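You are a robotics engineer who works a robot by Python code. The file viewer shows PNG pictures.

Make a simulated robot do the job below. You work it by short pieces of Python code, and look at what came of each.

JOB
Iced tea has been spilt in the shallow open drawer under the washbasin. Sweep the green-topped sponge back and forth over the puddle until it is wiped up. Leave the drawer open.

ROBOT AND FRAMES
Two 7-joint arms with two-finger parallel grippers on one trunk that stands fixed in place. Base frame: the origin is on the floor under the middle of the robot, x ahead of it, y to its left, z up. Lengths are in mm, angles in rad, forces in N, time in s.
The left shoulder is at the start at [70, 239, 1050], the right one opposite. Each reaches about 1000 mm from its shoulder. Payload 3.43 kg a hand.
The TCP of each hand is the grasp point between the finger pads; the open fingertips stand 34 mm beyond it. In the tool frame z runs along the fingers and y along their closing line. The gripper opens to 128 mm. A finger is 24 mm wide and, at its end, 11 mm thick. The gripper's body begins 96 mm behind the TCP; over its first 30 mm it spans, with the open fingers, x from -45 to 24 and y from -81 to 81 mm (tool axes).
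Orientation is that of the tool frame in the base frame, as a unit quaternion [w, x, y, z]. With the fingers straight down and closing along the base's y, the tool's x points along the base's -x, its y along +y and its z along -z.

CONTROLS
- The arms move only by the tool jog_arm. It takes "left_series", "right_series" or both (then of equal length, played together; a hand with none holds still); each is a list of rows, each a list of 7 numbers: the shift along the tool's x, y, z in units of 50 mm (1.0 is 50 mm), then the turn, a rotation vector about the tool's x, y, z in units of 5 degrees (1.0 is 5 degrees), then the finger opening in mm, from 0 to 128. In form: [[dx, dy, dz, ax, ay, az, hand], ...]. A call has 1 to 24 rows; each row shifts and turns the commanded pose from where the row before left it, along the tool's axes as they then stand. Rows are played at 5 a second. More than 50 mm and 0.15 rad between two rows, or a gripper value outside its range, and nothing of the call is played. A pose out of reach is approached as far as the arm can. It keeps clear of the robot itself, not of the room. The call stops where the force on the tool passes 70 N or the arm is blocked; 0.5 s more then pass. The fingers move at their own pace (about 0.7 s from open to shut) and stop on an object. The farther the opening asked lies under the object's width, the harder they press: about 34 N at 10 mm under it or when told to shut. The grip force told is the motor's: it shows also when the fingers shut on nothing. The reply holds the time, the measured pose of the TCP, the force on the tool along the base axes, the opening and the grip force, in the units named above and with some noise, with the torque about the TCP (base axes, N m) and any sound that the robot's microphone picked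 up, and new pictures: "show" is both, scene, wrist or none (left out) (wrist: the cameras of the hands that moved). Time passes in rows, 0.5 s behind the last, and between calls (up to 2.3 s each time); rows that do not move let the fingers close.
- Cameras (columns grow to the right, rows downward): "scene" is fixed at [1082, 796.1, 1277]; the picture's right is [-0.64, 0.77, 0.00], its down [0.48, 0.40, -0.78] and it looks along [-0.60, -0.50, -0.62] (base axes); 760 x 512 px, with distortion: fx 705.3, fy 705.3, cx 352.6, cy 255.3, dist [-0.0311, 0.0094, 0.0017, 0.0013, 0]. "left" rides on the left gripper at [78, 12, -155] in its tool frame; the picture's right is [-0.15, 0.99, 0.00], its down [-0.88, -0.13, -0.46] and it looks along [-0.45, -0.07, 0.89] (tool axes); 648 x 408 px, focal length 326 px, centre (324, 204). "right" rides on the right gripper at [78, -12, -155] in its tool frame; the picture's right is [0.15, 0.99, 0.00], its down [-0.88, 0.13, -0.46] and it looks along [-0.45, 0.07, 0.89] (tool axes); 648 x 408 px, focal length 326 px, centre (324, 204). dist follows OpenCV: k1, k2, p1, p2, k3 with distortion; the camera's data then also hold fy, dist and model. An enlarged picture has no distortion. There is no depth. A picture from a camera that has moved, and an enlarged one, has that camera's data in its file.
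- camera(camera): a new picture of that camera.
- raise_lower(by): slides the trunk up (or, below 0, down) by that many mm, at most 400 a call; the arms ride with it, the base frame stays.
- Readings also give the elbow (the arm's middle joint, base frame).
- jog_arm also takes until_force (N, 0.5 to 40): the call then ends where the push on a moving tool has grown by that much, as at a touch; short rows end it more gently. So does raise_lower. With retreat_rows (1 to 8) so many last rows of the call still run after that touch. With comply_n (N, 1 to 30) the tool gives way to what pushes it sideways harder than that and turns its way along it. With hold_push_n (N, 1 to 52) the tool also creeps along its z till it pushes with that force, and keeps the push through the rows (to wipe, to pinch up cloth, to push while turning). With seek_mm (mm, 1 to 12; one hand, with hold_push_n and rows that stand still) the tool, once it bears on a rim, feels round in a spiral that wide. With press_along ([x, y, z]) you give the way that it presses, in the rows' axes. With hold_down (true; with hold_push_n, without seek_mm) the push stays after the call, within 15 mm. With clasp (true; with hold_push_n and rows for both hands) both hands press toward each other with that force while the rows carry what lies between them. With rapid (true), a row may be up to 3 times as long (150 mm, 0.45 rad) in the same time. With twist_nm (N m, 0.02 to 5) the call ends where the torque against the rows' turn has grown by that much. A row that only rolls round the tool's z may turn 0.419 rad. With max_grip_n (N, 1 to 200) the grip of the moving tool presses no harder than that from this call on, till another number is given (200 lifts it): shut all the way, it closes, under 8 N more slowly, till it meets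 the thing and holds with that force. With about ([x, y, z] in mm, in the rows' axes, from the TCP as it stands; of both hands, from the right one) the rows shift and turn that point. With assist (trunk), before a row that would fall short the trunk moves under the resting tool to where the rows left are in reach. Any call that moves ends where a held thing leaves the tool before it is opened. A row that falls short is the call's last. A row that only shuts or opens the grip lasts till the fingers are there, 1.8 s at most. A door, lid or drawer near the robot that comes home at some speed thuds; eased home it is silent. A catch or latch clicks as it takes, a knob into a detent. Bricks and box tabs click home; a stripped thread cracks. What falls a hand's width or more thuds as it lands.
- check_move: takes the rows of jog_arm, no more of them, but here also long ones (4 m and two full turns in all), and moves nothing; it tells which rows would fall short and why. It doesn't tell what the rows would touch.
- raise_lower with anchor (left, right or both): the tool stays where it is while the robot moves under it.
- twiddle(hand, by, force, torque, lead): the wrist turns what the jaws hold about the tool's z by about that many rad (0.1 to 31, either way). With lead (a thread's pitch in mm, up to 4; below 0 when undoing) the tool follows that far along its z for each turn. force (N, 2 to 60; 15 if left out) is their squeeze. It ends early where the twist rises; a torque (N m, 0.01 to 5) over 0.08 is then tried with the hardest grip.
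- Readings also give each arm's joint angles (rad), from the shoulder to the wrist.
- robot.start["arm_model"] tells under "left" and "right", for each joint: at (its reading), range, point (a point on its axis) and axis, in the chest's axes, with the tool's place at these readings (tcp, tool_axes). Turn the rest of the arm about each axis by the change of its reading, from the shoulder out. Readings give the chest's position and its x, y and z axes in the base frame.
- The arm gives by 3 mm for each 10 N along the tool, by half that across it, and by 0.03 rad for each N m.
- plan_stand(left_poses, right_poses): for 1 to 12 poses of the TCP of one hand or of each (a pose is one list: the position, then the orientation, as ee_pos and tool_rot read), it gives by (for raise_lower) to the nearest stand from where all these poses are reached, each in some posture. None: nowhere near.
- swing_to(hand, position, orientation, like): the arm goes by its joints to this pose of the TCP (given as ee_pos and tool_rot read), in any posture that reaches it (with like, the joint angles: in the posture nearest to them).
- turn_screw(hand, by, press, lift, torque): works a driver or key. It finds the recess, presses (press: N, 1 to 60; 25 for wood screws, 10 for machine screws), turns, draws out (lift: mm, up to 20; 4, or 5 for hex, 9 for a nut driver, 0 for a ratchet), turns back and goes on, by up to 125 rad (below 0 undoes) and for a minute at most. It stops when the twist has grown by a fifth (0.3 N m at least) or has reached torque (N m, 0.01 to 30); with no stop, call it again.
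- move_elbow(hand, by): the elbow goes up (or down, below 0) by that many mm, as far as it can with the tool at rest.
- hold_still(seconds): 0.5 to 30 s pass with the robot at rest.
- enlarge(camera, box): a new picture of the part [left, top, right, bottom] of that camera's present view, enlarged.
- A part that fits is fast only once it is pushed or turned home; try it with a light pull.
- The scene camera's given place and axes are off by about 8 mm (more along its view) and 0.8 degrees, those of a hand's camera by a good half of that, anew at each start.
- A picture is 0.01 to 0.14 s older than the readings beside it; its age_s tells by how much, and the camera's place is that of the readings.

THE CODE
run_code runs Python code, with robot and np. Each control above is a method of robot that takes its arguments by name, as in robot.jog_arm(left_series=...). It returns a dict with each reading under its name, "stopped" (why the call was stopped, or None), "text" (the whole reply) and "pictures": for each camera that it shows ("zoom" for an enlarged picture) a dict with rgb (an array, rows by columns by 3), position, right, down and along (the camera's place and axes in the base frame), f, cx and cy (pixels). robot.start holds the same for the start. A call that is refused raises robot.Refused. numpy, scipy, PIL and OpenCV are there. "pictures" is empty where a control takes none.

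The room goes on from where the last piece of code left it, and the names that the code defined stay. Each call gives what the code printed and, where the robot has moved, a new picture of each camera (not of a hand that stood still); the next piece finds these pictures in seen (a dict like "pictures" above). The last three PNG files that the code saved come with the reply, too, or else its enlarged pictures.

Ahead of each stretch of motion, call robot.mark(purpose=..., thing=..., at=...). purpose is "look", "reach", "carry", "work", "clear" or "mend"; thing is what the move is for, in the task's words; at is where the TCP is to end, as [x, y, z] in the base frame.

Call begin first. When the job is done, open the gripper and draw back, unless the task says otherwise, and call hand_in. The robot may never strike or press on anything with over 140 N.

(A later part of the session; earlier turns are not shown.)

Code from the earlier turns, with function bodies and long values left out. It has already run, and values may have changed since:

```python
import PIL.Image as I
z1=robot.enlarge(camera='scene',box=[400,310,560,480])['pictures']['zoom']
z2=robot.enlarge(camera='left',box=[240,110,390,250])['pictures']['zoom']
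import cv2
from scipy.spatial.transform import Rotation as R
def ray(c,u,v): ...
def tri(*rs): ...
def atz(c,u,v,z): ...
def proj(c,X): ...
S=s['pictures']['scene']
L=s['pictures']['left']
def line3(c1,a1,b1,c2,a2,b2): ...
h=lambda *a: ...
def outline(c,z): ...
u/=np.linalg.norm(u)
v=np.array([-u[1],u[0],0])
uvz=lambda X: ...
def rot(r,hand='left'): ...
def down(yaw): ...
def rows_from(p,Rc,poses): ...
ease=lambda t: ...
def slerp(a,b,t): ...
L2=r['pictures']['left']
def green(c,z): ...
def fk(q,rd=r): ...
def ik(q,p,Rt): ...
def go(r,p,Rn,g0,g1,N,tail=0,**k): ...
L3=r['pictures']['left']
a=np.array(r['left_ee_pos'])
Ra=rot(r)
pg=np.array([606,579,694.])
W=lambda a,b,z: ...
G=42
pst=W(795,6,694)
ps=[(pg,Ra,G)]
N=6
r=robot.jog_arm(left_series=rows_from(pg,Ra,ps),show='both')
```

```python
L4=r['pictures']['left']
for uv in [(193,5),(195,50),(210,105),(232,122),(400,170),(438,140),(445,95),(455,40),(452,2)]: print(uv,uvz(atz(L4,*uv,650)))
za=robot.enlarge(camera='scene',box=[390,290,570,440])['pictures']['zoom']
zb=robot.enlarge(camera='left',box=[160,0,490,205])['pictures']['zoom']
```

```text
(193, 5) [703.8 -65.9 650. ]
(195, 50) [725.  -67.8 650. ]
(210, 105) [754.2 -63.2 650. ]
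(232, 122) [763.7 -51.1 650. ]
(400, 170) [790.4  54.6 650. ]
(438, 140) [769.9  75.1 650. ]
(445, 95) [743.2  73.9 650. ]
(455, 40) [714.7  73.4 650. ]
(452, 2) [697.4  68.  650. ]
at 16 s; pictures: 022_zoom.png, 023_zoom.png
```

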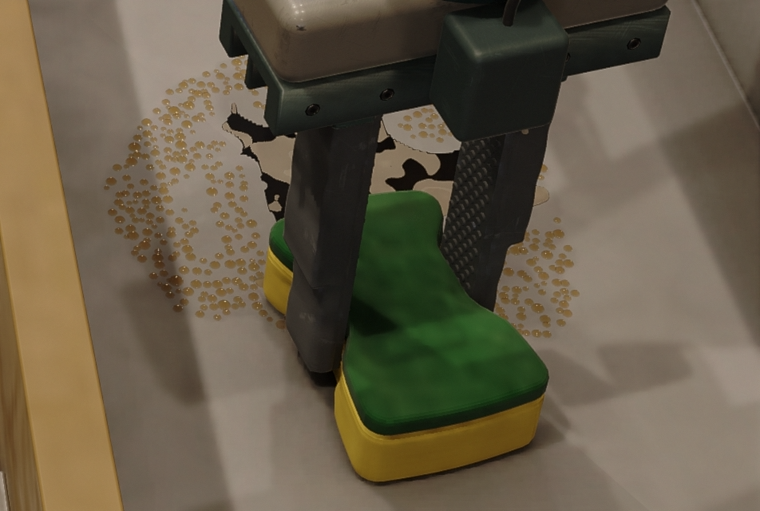

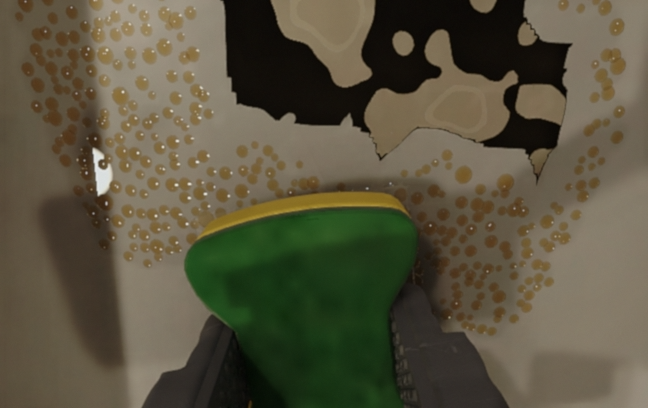

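```python
for uv in [(18,15),(25,70),(32,108),(60,165),(100,250),(148,265),(480,335),(530,310),(552,282),(600,195),(622,138),(626,65),(624,25)]: print(uv,uvz(atz(zb,*uv,650)))
print('front floor line',uvz(atz(L4,95,0,650)),uvz(atz(L4,160,290,650)),uvz(atz(L3,143,0,650)),uvz(atz(L2,216,0,650)),uvz(atz(L2,240,280,650)))
print('back floor line',uvz(atz(L4,645,0,650)),uvz(atz(L4,553,243,650)))
print('panel top inner',uvz(line3(L2,(0,88),(78,300),L,h(0,408),h(208,514))))
print('panel at box top',uvz(line3(L3,(28,0),(115,285),L,h(190,310),h(605,552))))
print('panel at box top',uvz(line3(L3,(28,0),(115,285),L4,(0,85),(82,300))))
# correct the scene camera by a small turn, from the sponge and fingertips
def corrected(c,Q): 
    d=dict(c)
    for k in ('right','down','along'): d[k]=Q.apply(c[k])
    return d
c0=green(z1,678);a0=np.array([c0[0],c0[1],678])-S['position'];b0=np.array([606.4,579.2,678])-S['position']
ax=np.cross(a0,b0)/np.linalg.norm(a0)/np.linalg.norm(b0);Q=R.from_rotvec(ax);print(np.degrees(np.linalg.norm(ax)))
Sc=corrected(S,Q)
print('basin top',uvz(line3(Sc,h(1100,178),h(1520,770),L,h(415,0),h(850,345))))
print('basin low',uvz(line3(Sc,h(1090,250),h(1520,900),L,h(382,3),h(850,360))))
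print('front',uvz(line3(Sc,h(689,249),h(834,1020),L2,(0,88),(78,300))))
for uv in [(105,185),(135,125),(180,80),(235,58),(175,310),(550,335),(578,292),(560,220)]: print(uv,uvz(atz(corrected(za,Q),*uv,650)))
def ortho(c,ur=(580,900),vr=(-130,170),k=3):
    U,V=np.meshgrid(np.arange(ur[0],ur[1],1/k),np.arange(vr[0],vr[1],1/k),indexing='ij')
    X=U[...,None]*u+V[...,None]*v+[0,0,650]-c['position'];d=X@c['along']
    im=cv2.remap(c['rgb'],(c['cx']+c['f']*(X@c['right'])/d).astype('f4'),(c['cy']+c['f']*(X@c['down'])/d).astype('f4'),cv2.INTER_LINEAR)
    for a in range(600,ur[1],50): cv2.line(im,(0,(a-ur[0])*k),(30,(a-ur[0])*k),(0,255,255));cv2.putText(im,str(a),(32,(a-ur[0])*k+4),0,.45,(0,255,255))
    for b in range(-100,vr[1],50): cv2.line(im,((b-vr[0])*k,0),((b-vr[0])*k,20),(0,255,255));cv2.putText(im,str(b),((b-vr[0])*k-10,34),0,.45,(0,255,255))
    return im
zc=robot.enlarge(camera='scene',box=[370,230,620,440])['pictures']['zoom']
I.fromarray(ortho(corrected(zc,Q))).save('o.png');I.fromarray(zc['rgb']).save('zc.png')
I.fromarray(robot.camera(camera='left')['pictures']['left']['rgb']).save('l.png')
```

```text
(18, 15) [705.5 -78.3 650. ]
(25, 70) [718.5 -78.7 650. ]
(32, 108) [728.  -78.3 650. ]
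(60, 165) [742.9 -72.7 650. ]
(100, 250) [767.4 -64.  650. ]
(148, 265) [771.6 -49.6 650. ]
(480, 335) [790.7  57.5 650. ]
(530, 310) [781.5  72.4 650. ]
(552, 282) [772.1  77.6 650. ]
(600, 195) [745.2  86.5 650. ]
(622, 138) [729.4  89.  650. ]
(626, 65) [711.   85.5 650. ]
(624, 25) [701.7  82.6 650. ]
front floor line [ 703.5 -116.1  650. ] [ 898.1 -119.7  650. ] [ 749.1 -117.4  650. ] [ 738.2 -116.6  650. ] [1022.9 -121.3  650. ]
back floor line [692.7 166.9 650. ] [842.1 173.2 650. ]
panel top inner [[ 778.3 -121.3  857.8]
 [ 861.9 -127.5  853.8]]
panel at box top [[757.2 -95.7 750.8]
 [833.4 -90.4 759.6]]
panel at box top [[ 754.2 -133.2  702.6]
 [ 891.8 -142.4  694.5]]
1.1042095225895676
basin top [[ 483.9  144.3  886. ]
 [1002.1  136.3  882.2]]
basin low [[ 521.2  131.2  852.6]
 [1035.9  129.3  849.1]]
front [[ 475.5 -128.8  840. ]
 [1062.6 -134.2  853.2]]
(105, 185) [704.5 -80.1 650. ]
(135, 125) [673.8 -63.8 650. ]
(180, 80) [650.3 -42.2 650. ]
(235, 58) [639.5 -18.4 650. ]
(175, 310) [767.5 -65.2 650. ]
(550, 335) [790.7  62.2 650. ]
(578, 292) [772.1  78.1 650. ]
(560, 220) [737.1  82.5 650. ]
at 17 s; pictures: o.png, zc.png, l.png
```

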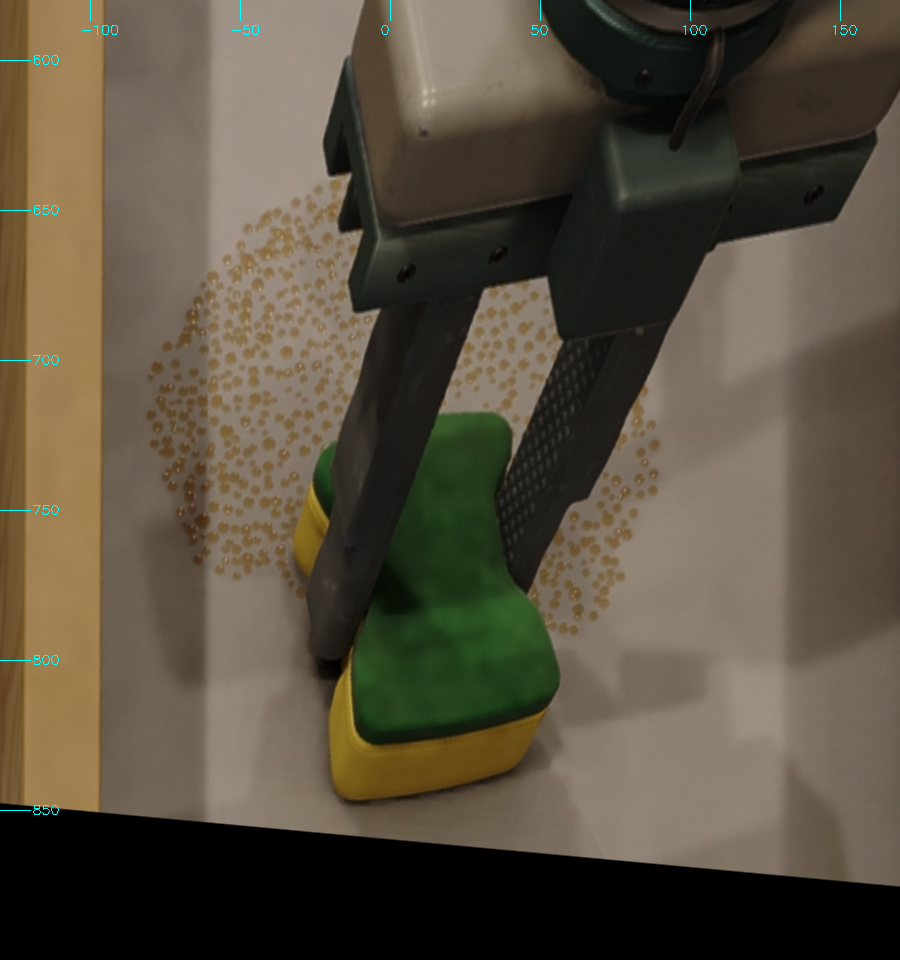

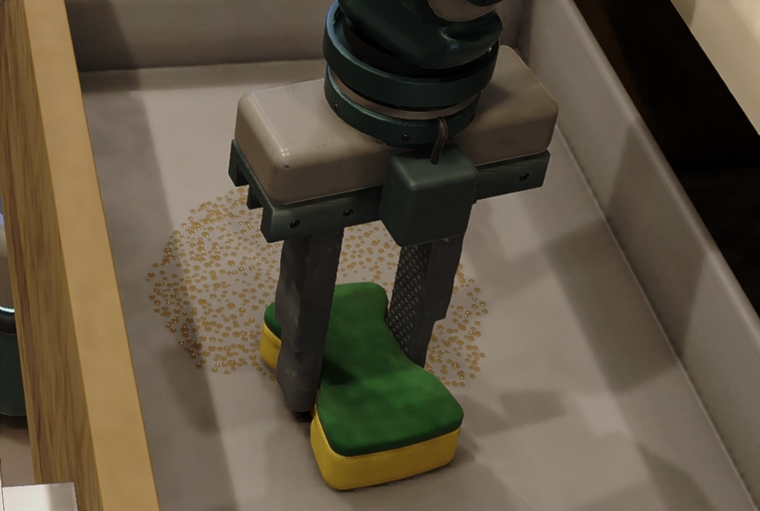

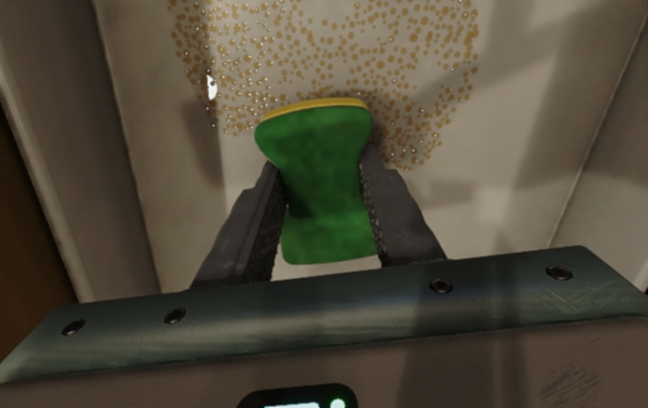

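```python
zq=corrected(zc,Q);t=np.array(r['left_ee_pos'])
for uv,z in [((267,241),789),((543,184),789),((232,184),789)]: print(Ra.inv().apply(atz(zq,*uv,z)-t))
def sweep(r,start,legs,push=4,show='both'):
    cur=np.array(start,float);ps=[]
    for a,b,y,n in legs:
        nx=np.array([a,b,y],float)
        for i in range(1,n+1):
            e=ease(i/n);e2=ease(i/(n*0.45))
            ps.append((W(cur[0]+(nx[0]-cur[0])*e,cur[1]+(nx[1]-cur[1])*e2,694),down(cur[2]+(nx[2]-cur[2])*e),G))
        cur=nx
    out=robot.jog_arm(left_series=rows_from(W(start[0],start[1],694),down(start[2]),ps),hold_push_n=push,show=show)
    for k in ('stopped','time_s','left_ee_pos','left_tool_rot','left_wrist_force','left_wrist_torque','left_gripper_width','left_grasp_force','left_elbow'): print(k,out[k])
    print(uvz(out['left_ee_pos']),cur);print(out['text'][:300])
    return out,cur
robot.mark(purpose='work',thing='puddle of iced tea',at=W(795,-20,693).tolist())
r,cur=sweep(r,(795,6,56),[(655,6,77,9),(795,-20,77,9)])
```

```text
[-19.1 -66.6 -96. ]
[-18.5  61.8 -95.9]
[ 17.8 -67.4 -95.9]
stopped None
time_s 21.1
left_ee_pos [572.6, 549.3, 692.0]
left_tool_rot [-0.002, -0.621, 0.784, 0.0]
left_wrist_force [-2.2, -1.5, 4.3]
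left_wrist_torque [-0.05, 0.13, 0.05]
left_gripper_width 44.2
left_grasp_force 6.7
left_elbow [252.7, 626.4, 1016.1]
[793.2 -20.8 692. ] [795. -20.  77.]
time_s: 21.1
left_ee_pos: [572.6, 549.3, 692.0]
left_tool_rot: [-0.002, -0.621, 0.784, 0.0]
left_wrist_force: [-2.2, -1.5, 4.3]
left_wrist_torque: [-0.05, 0.13, 0.05]
left_gripper_width: 44.2
left_grasp_force: 6.7
left_joint angles: [1.44, 1.203, -1.71, 1.538, 1.532, -1.307, 1.684]
left_elbow: [252.
at 21 s; pictures: scene, left
```

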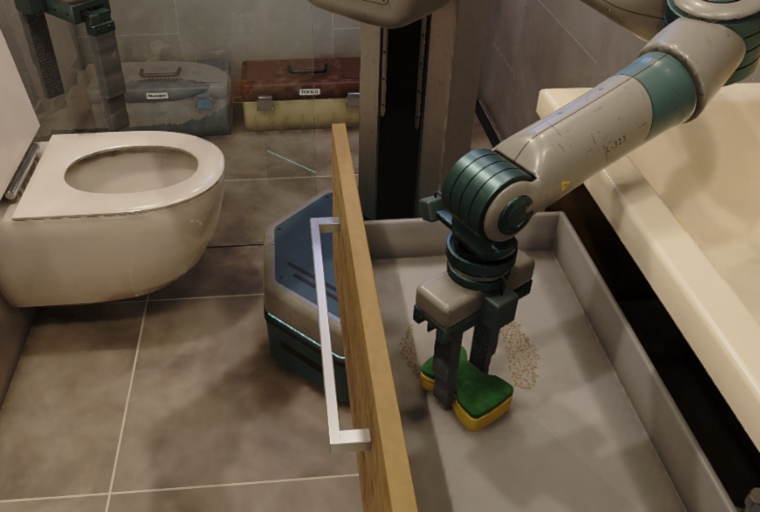

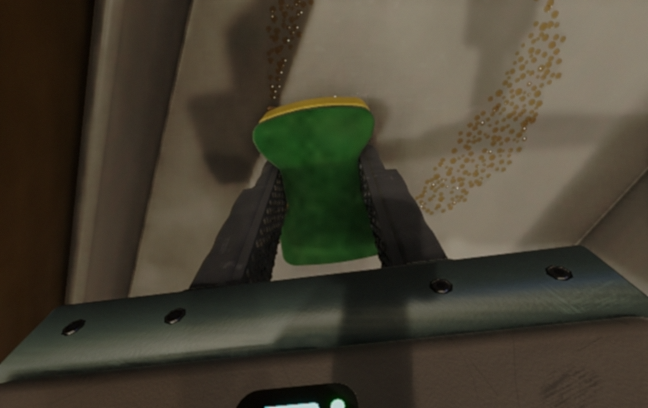

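```python
from scipy.interpolate import PchipInterpolator
def sweep2(start,pts,N,push=4):
    A=np.array([start,*pts],float);d=np.r_[0,np.cumsum(np.linalg.norm(np.diff(A[:,:2],axis=0),axis=1))]
    f=PchipInterpolator(d,A);w=np.minimum(1,np.minimum(np.arange(1,N+1),np.arange(N,0,-1))/3);sarc=np.cumsum(w)/w.sum()*d[-1]
    ps=[(W(a,b,694),down(y),G) for a,b,y in f(sarc)]
    out=robot.jog_arm(left_series=rows_from(W(start[0],start[1],694),down(start[2]),ps),hold_push_n=push,show='both')
    for k in ('stopped','time_s','left_ee_pos','left_tool_rot','left_wrist_force','left_wrist_torque','left_gripper_width','left_grasp_force','left_elbow'): print(k,out[k])
    print(uvz(out['left_ee_pos']));return out,A[-1]
robot.mark(purpose='work',thing='puddle of iced tea',at=W(800,42,692).tolist())
r,cur=sweep2(cur,[(770,-41,77),(695,-42,77),(660,-25,77),(645,10,77),(655,40,77),(685,51,77),(765,51,77),(800,42,77)],23)
I.fromarray(ortho(r['pictures']['left'])).save('o.png')
```

```text
stopped None
time_s 26.2
left_ee_pos [531.5, 596.2, 691.0]
left_tool_rot [-0.002, -0.622, 0.783, 0.0]
left_wrist_force [-3.0, -1.9, 4.1]
left_wrist_torque [-0.04, 0.1, -0.01]
left_gripper_width 44.2
left_grasp_force 6.9
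left_elbow [207.6, 644.5, 1016.9]
[797.6  41.4 691. ]
at 26 s; pictures: scene, left, o.png
```

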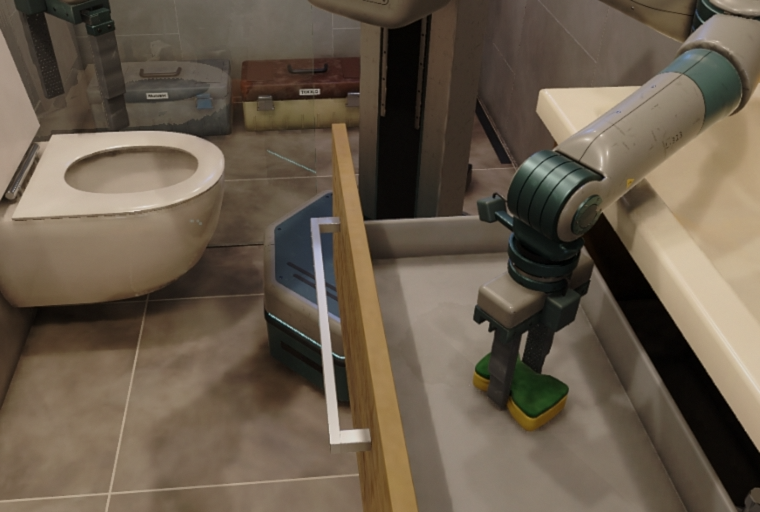

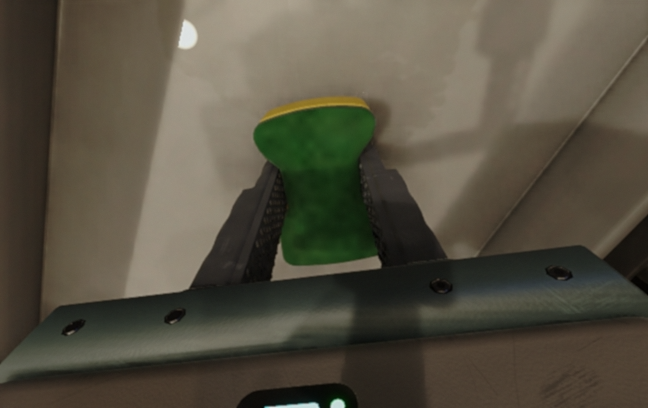

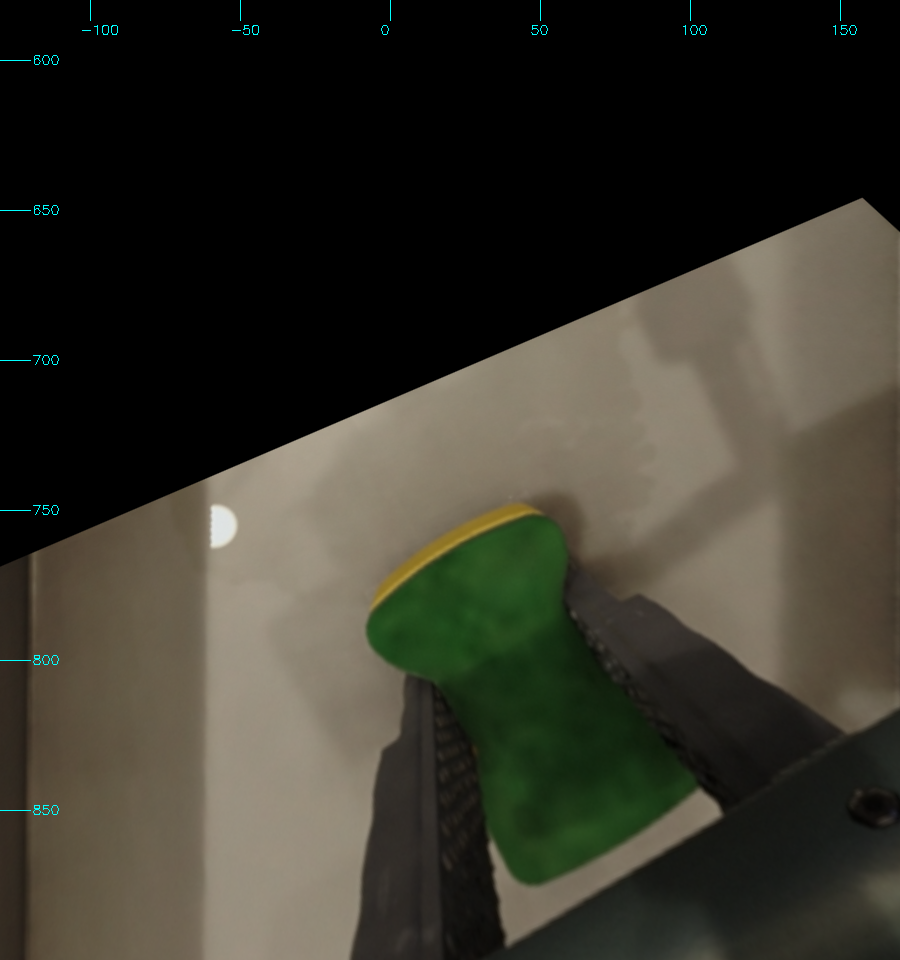

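```python
za=robot.enlarge(camera='scene',box=[380,270,600,440])['pictures']['zoom']
zb=robot.enlarge(camera='left',box=[150,0,520,230])['pictures']['zoom']
```

```text
at 29 s; pictures: 030_zoom.png, 031_zoom.png
```

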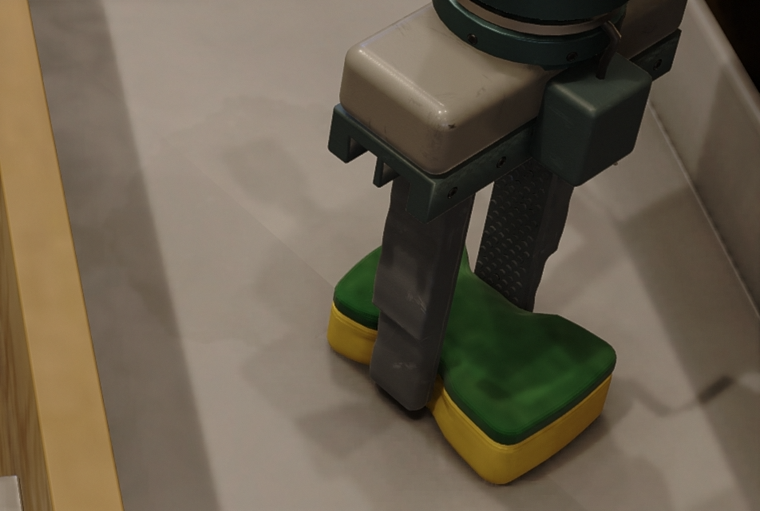

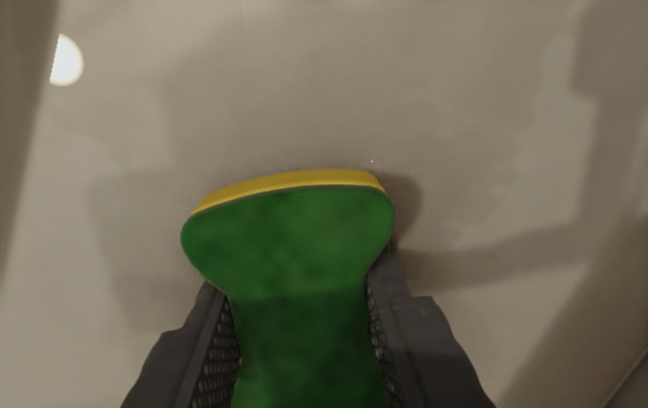

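```python
def boost(c):
    a=cv2.GaussianBlur(c['rgb'].astype('f4'),(0,0),1.5);rat=a[...,2]/(a[...,0]+1);m=np.median(rat)
    g=a.mean(2);return np.hstack([np.clip(128+(rat-m)*2000,0,255),np.clip(128+(g-np.percentile(g,75))*6,0,255)]).astype('u1')
I.fromarray(boost(za)).save('a.png');I.fromarray(boost(zb)).save('b.png')
```

```text
at 29 s; pictures: a.png, b.png
```

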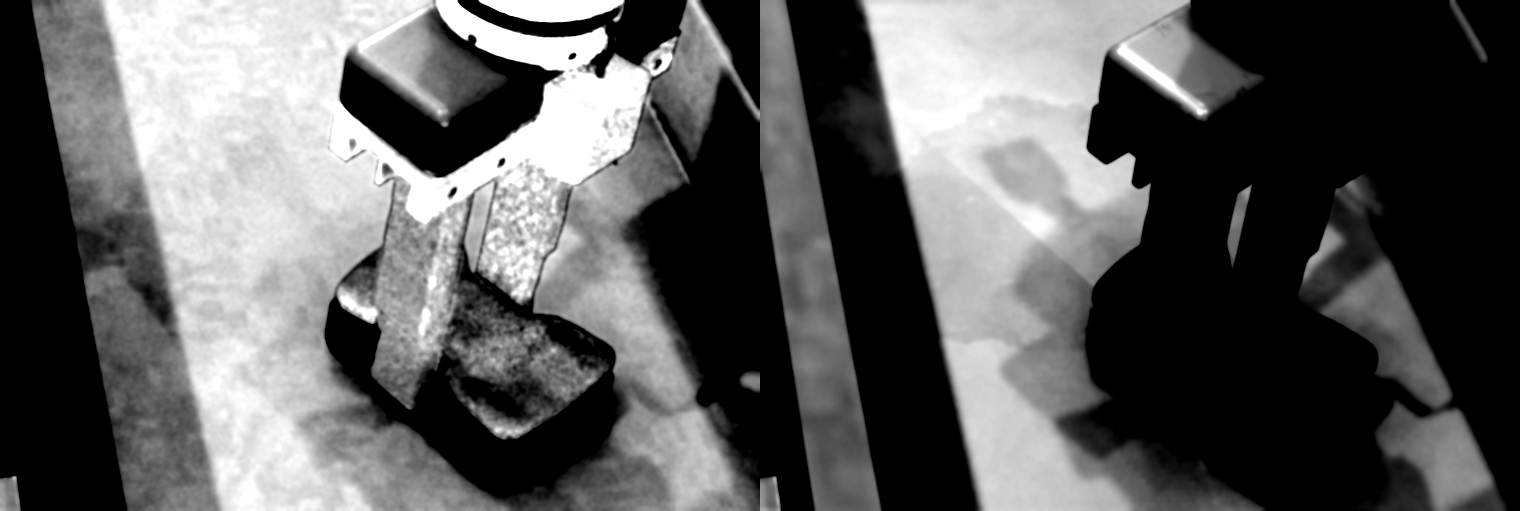

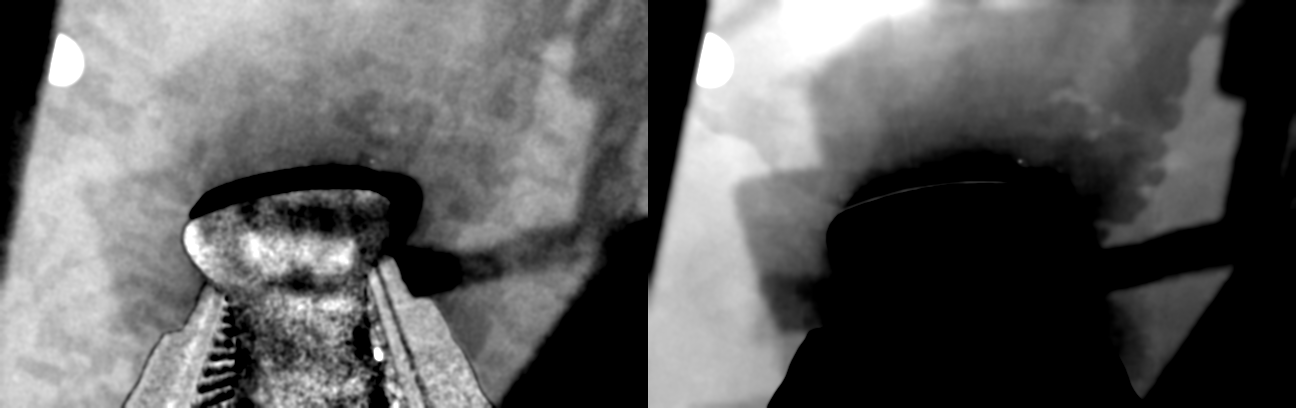

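```python
robot.mark(purpose='carry',thing='green-topped sponge',at=[606,579,693])
a=W(cur[0],cur[1],690.5);Rb=down(cur[2]);pe=np.array([606,579,692.5]);N=7
ps=[(a+(pe-a)*ease(i/N)+[0,0,15*np.sin(np.pi*i/N)],slerp(Rb,down(56),ease(i/N)),G) for i in range(1,N+1)]
r=robot.jog_arm(left_series=rows_from(a,Rb,ps),show='both');print(r['text'])
za=robot.enlarge(camera='scene',box=[380,270,600,470])['pictures']['zoom']
zb=robot.enlarge(camera='left',box=[200,0,600,230])['pictures']['zoom']
```

```text
time_s: 31.4
left_ee_pos: [605.5, 578.9, 693.7]
left_tool_rot: [0.001, -0.469, 0.883, -0.002]
left_wrist_force: [-0.8, -1.2, 1.5]
left_wrist_torque: [-0.01, 0.03, -0.01]
left_gripper_width: 44.2
left_grasp_force: 7.2
left_joint angles: [1.363, 1.143, -1.578, 1.356, 1.525, -1.353, 1.194]
left_elbow: [269.5, 614.1, 1004.6]
right_ee_pos: [677.9, 42.9, 925.4]
right_tool_rot: [-0.001, 0.0, 1.0, -0.001]
right_wrist_force: [0.5, 0.0, -0.2]
right_wrist_torque: [0.0, 0.03, 0.03]
right_gripper_width: 127.8
right_grasp_force: 0.1
right_joint angles: [1.614, 0.061, -1.293, 1.169, -1.644, 1.843, -2.037]
right_elbow: [497.1, -233.5, 1075.0]
left joints allow a turn about the tool's z of: [4.189, -1.745]
trunk travel left (down, up): [-528.0, 412.0]
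chest position: [3.4, 2.5, 1047.6]
chest axes: [[1.0, 0.0, -0.0043], [0.0, 1.0, -0.0021], [0.0043, 0.0021, 1.0]]
at 31 s; pictures: scene, left, 033_zoom.png, 034_zoom.png
```

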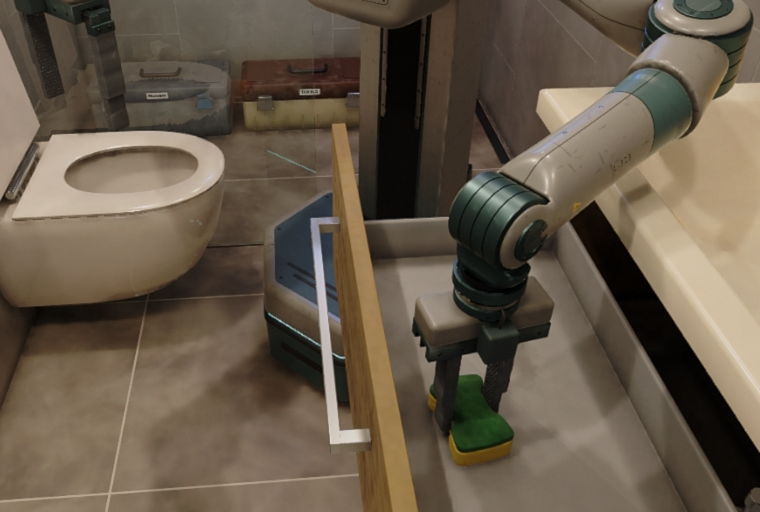

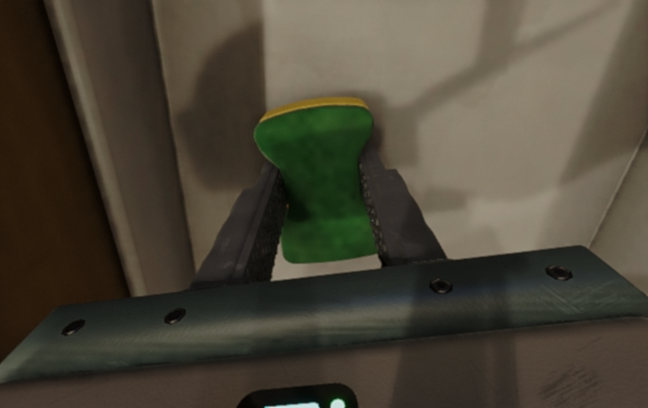

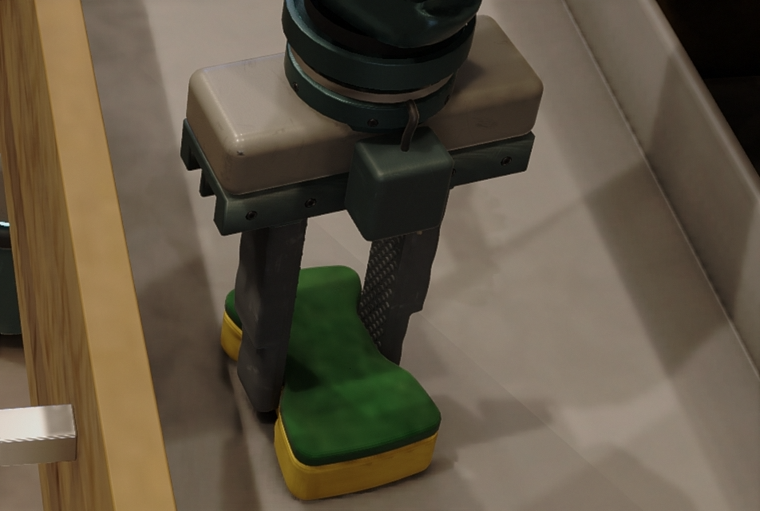

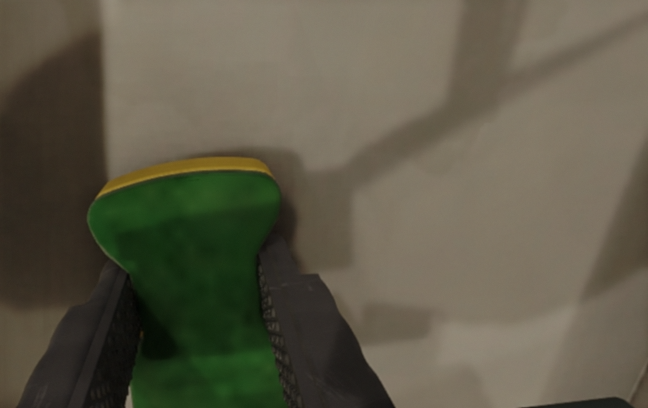

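```python
pf=np.array([595,582,940.])
robot.mark(purpose='clear',thing='green-topped sponge',at=pf.tolist())
Rb=down(56);N=10
ps=[(pe,Rb,92)]+[(pe+(pf-pe)*ease(i/N),Rb,92+36*ease((i-5)/5)) for i in range(1,N+1)]
r=robot.jog_arm(left_series=rows_from(pe,Rb,ps),show='both');print(r['text'])
print(green(r['pictures']['left'],678))
za=robot.enlarge(camera='scene',box=[370,260,620,475])['pictures']['zoom']
zb=robot.enlarge(camera='left',box=[230,0,470,170])['pictures']['zoom']
```

```text
time_s: 34.4
left_ee_pos: [593.3, 583.1, 938.8]
left_tool_rot: [-0.001, -0.469, 0.883, -0.002]
left_wrist_force: [0.4, 1.1, 0.2]
left_wrist_torque: [-0.03, 0.0, 0.0]
left_gripper_width: 128.4
left_grasp_force: 0.1
left_joint angles: [1.735, 1.162, -1.454, 1.377, 1.585, -1.843, 1.196]
left_elbow: [266.6, 620.8, 1088.7]
right_ee_pos: [678.0, 43.1, 925.2]
right_tool_rot: [-0.001, 0.0, 1.0, -0.001]
right_wrist_force: [0.9, -0.2, -0.1]
right_wrist_torque: [0.0, 0.02, 0.0]
right_gripper_width: 127.8
right_grasp_force: 0.0
right_joint angles: [1.611, 0.061, -1.295, 1.173, -1.646, 1.841, -2.037]
right_elbow: [498.4, -234.4, 1075.0]
left joints allow a turn about the tool's z of: [4.189, -1.745]
trunk travel left (down, up): [-528.0, 412.0]
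chest position: [4.7, 2.0, 1050.2]
chest axes: [[1.0, 0.0, -0.0044], [0.0, 1.0, -0.0023], [0.0044, 0.0023, 1.0]]
[608.1 579.1  92.   63.3  56.1]
at 34 s; pictures: scene, left, 037_zoom.png, 038_zoom.png
```

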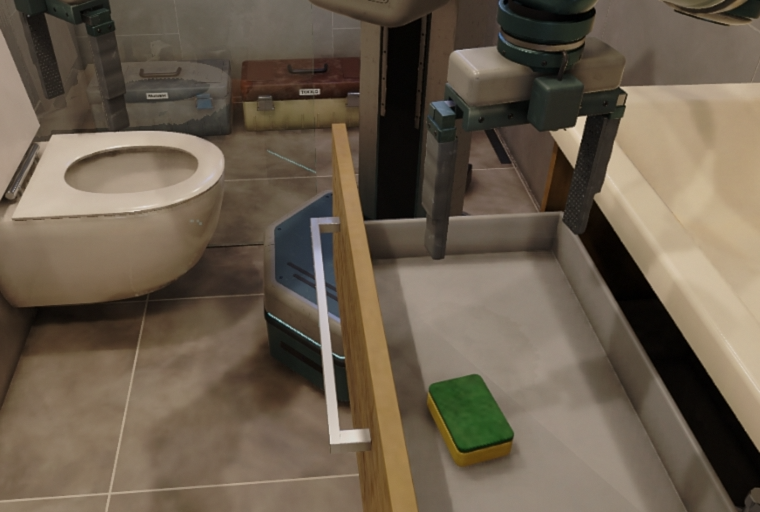

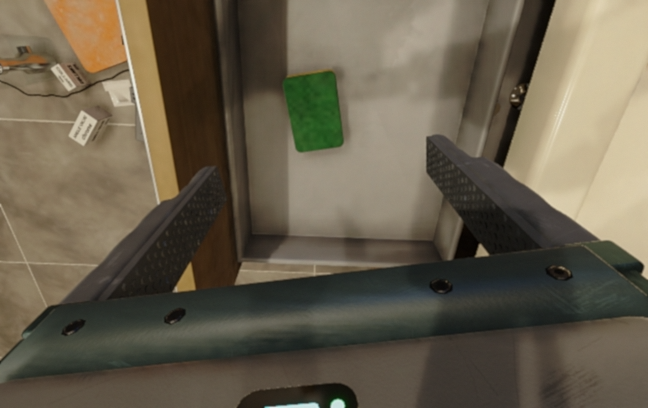

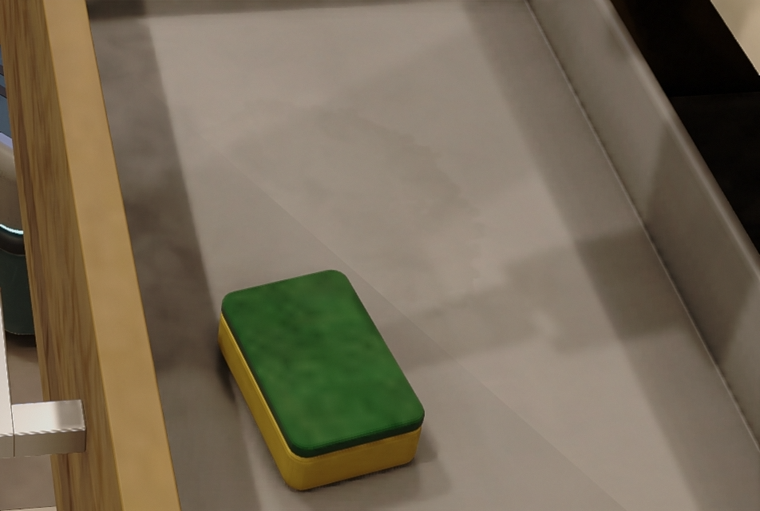

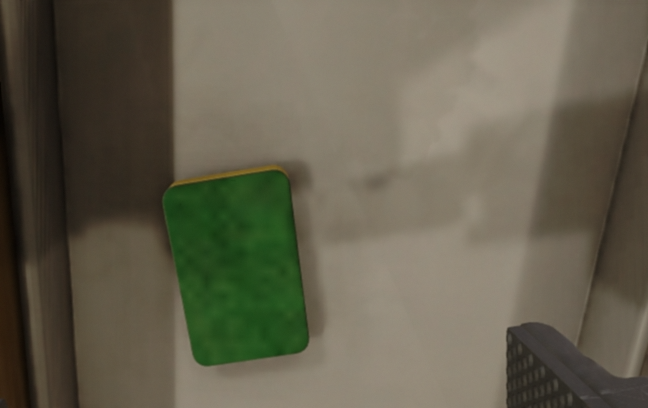

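Request:
hand_in()

```text
Handed in.
```

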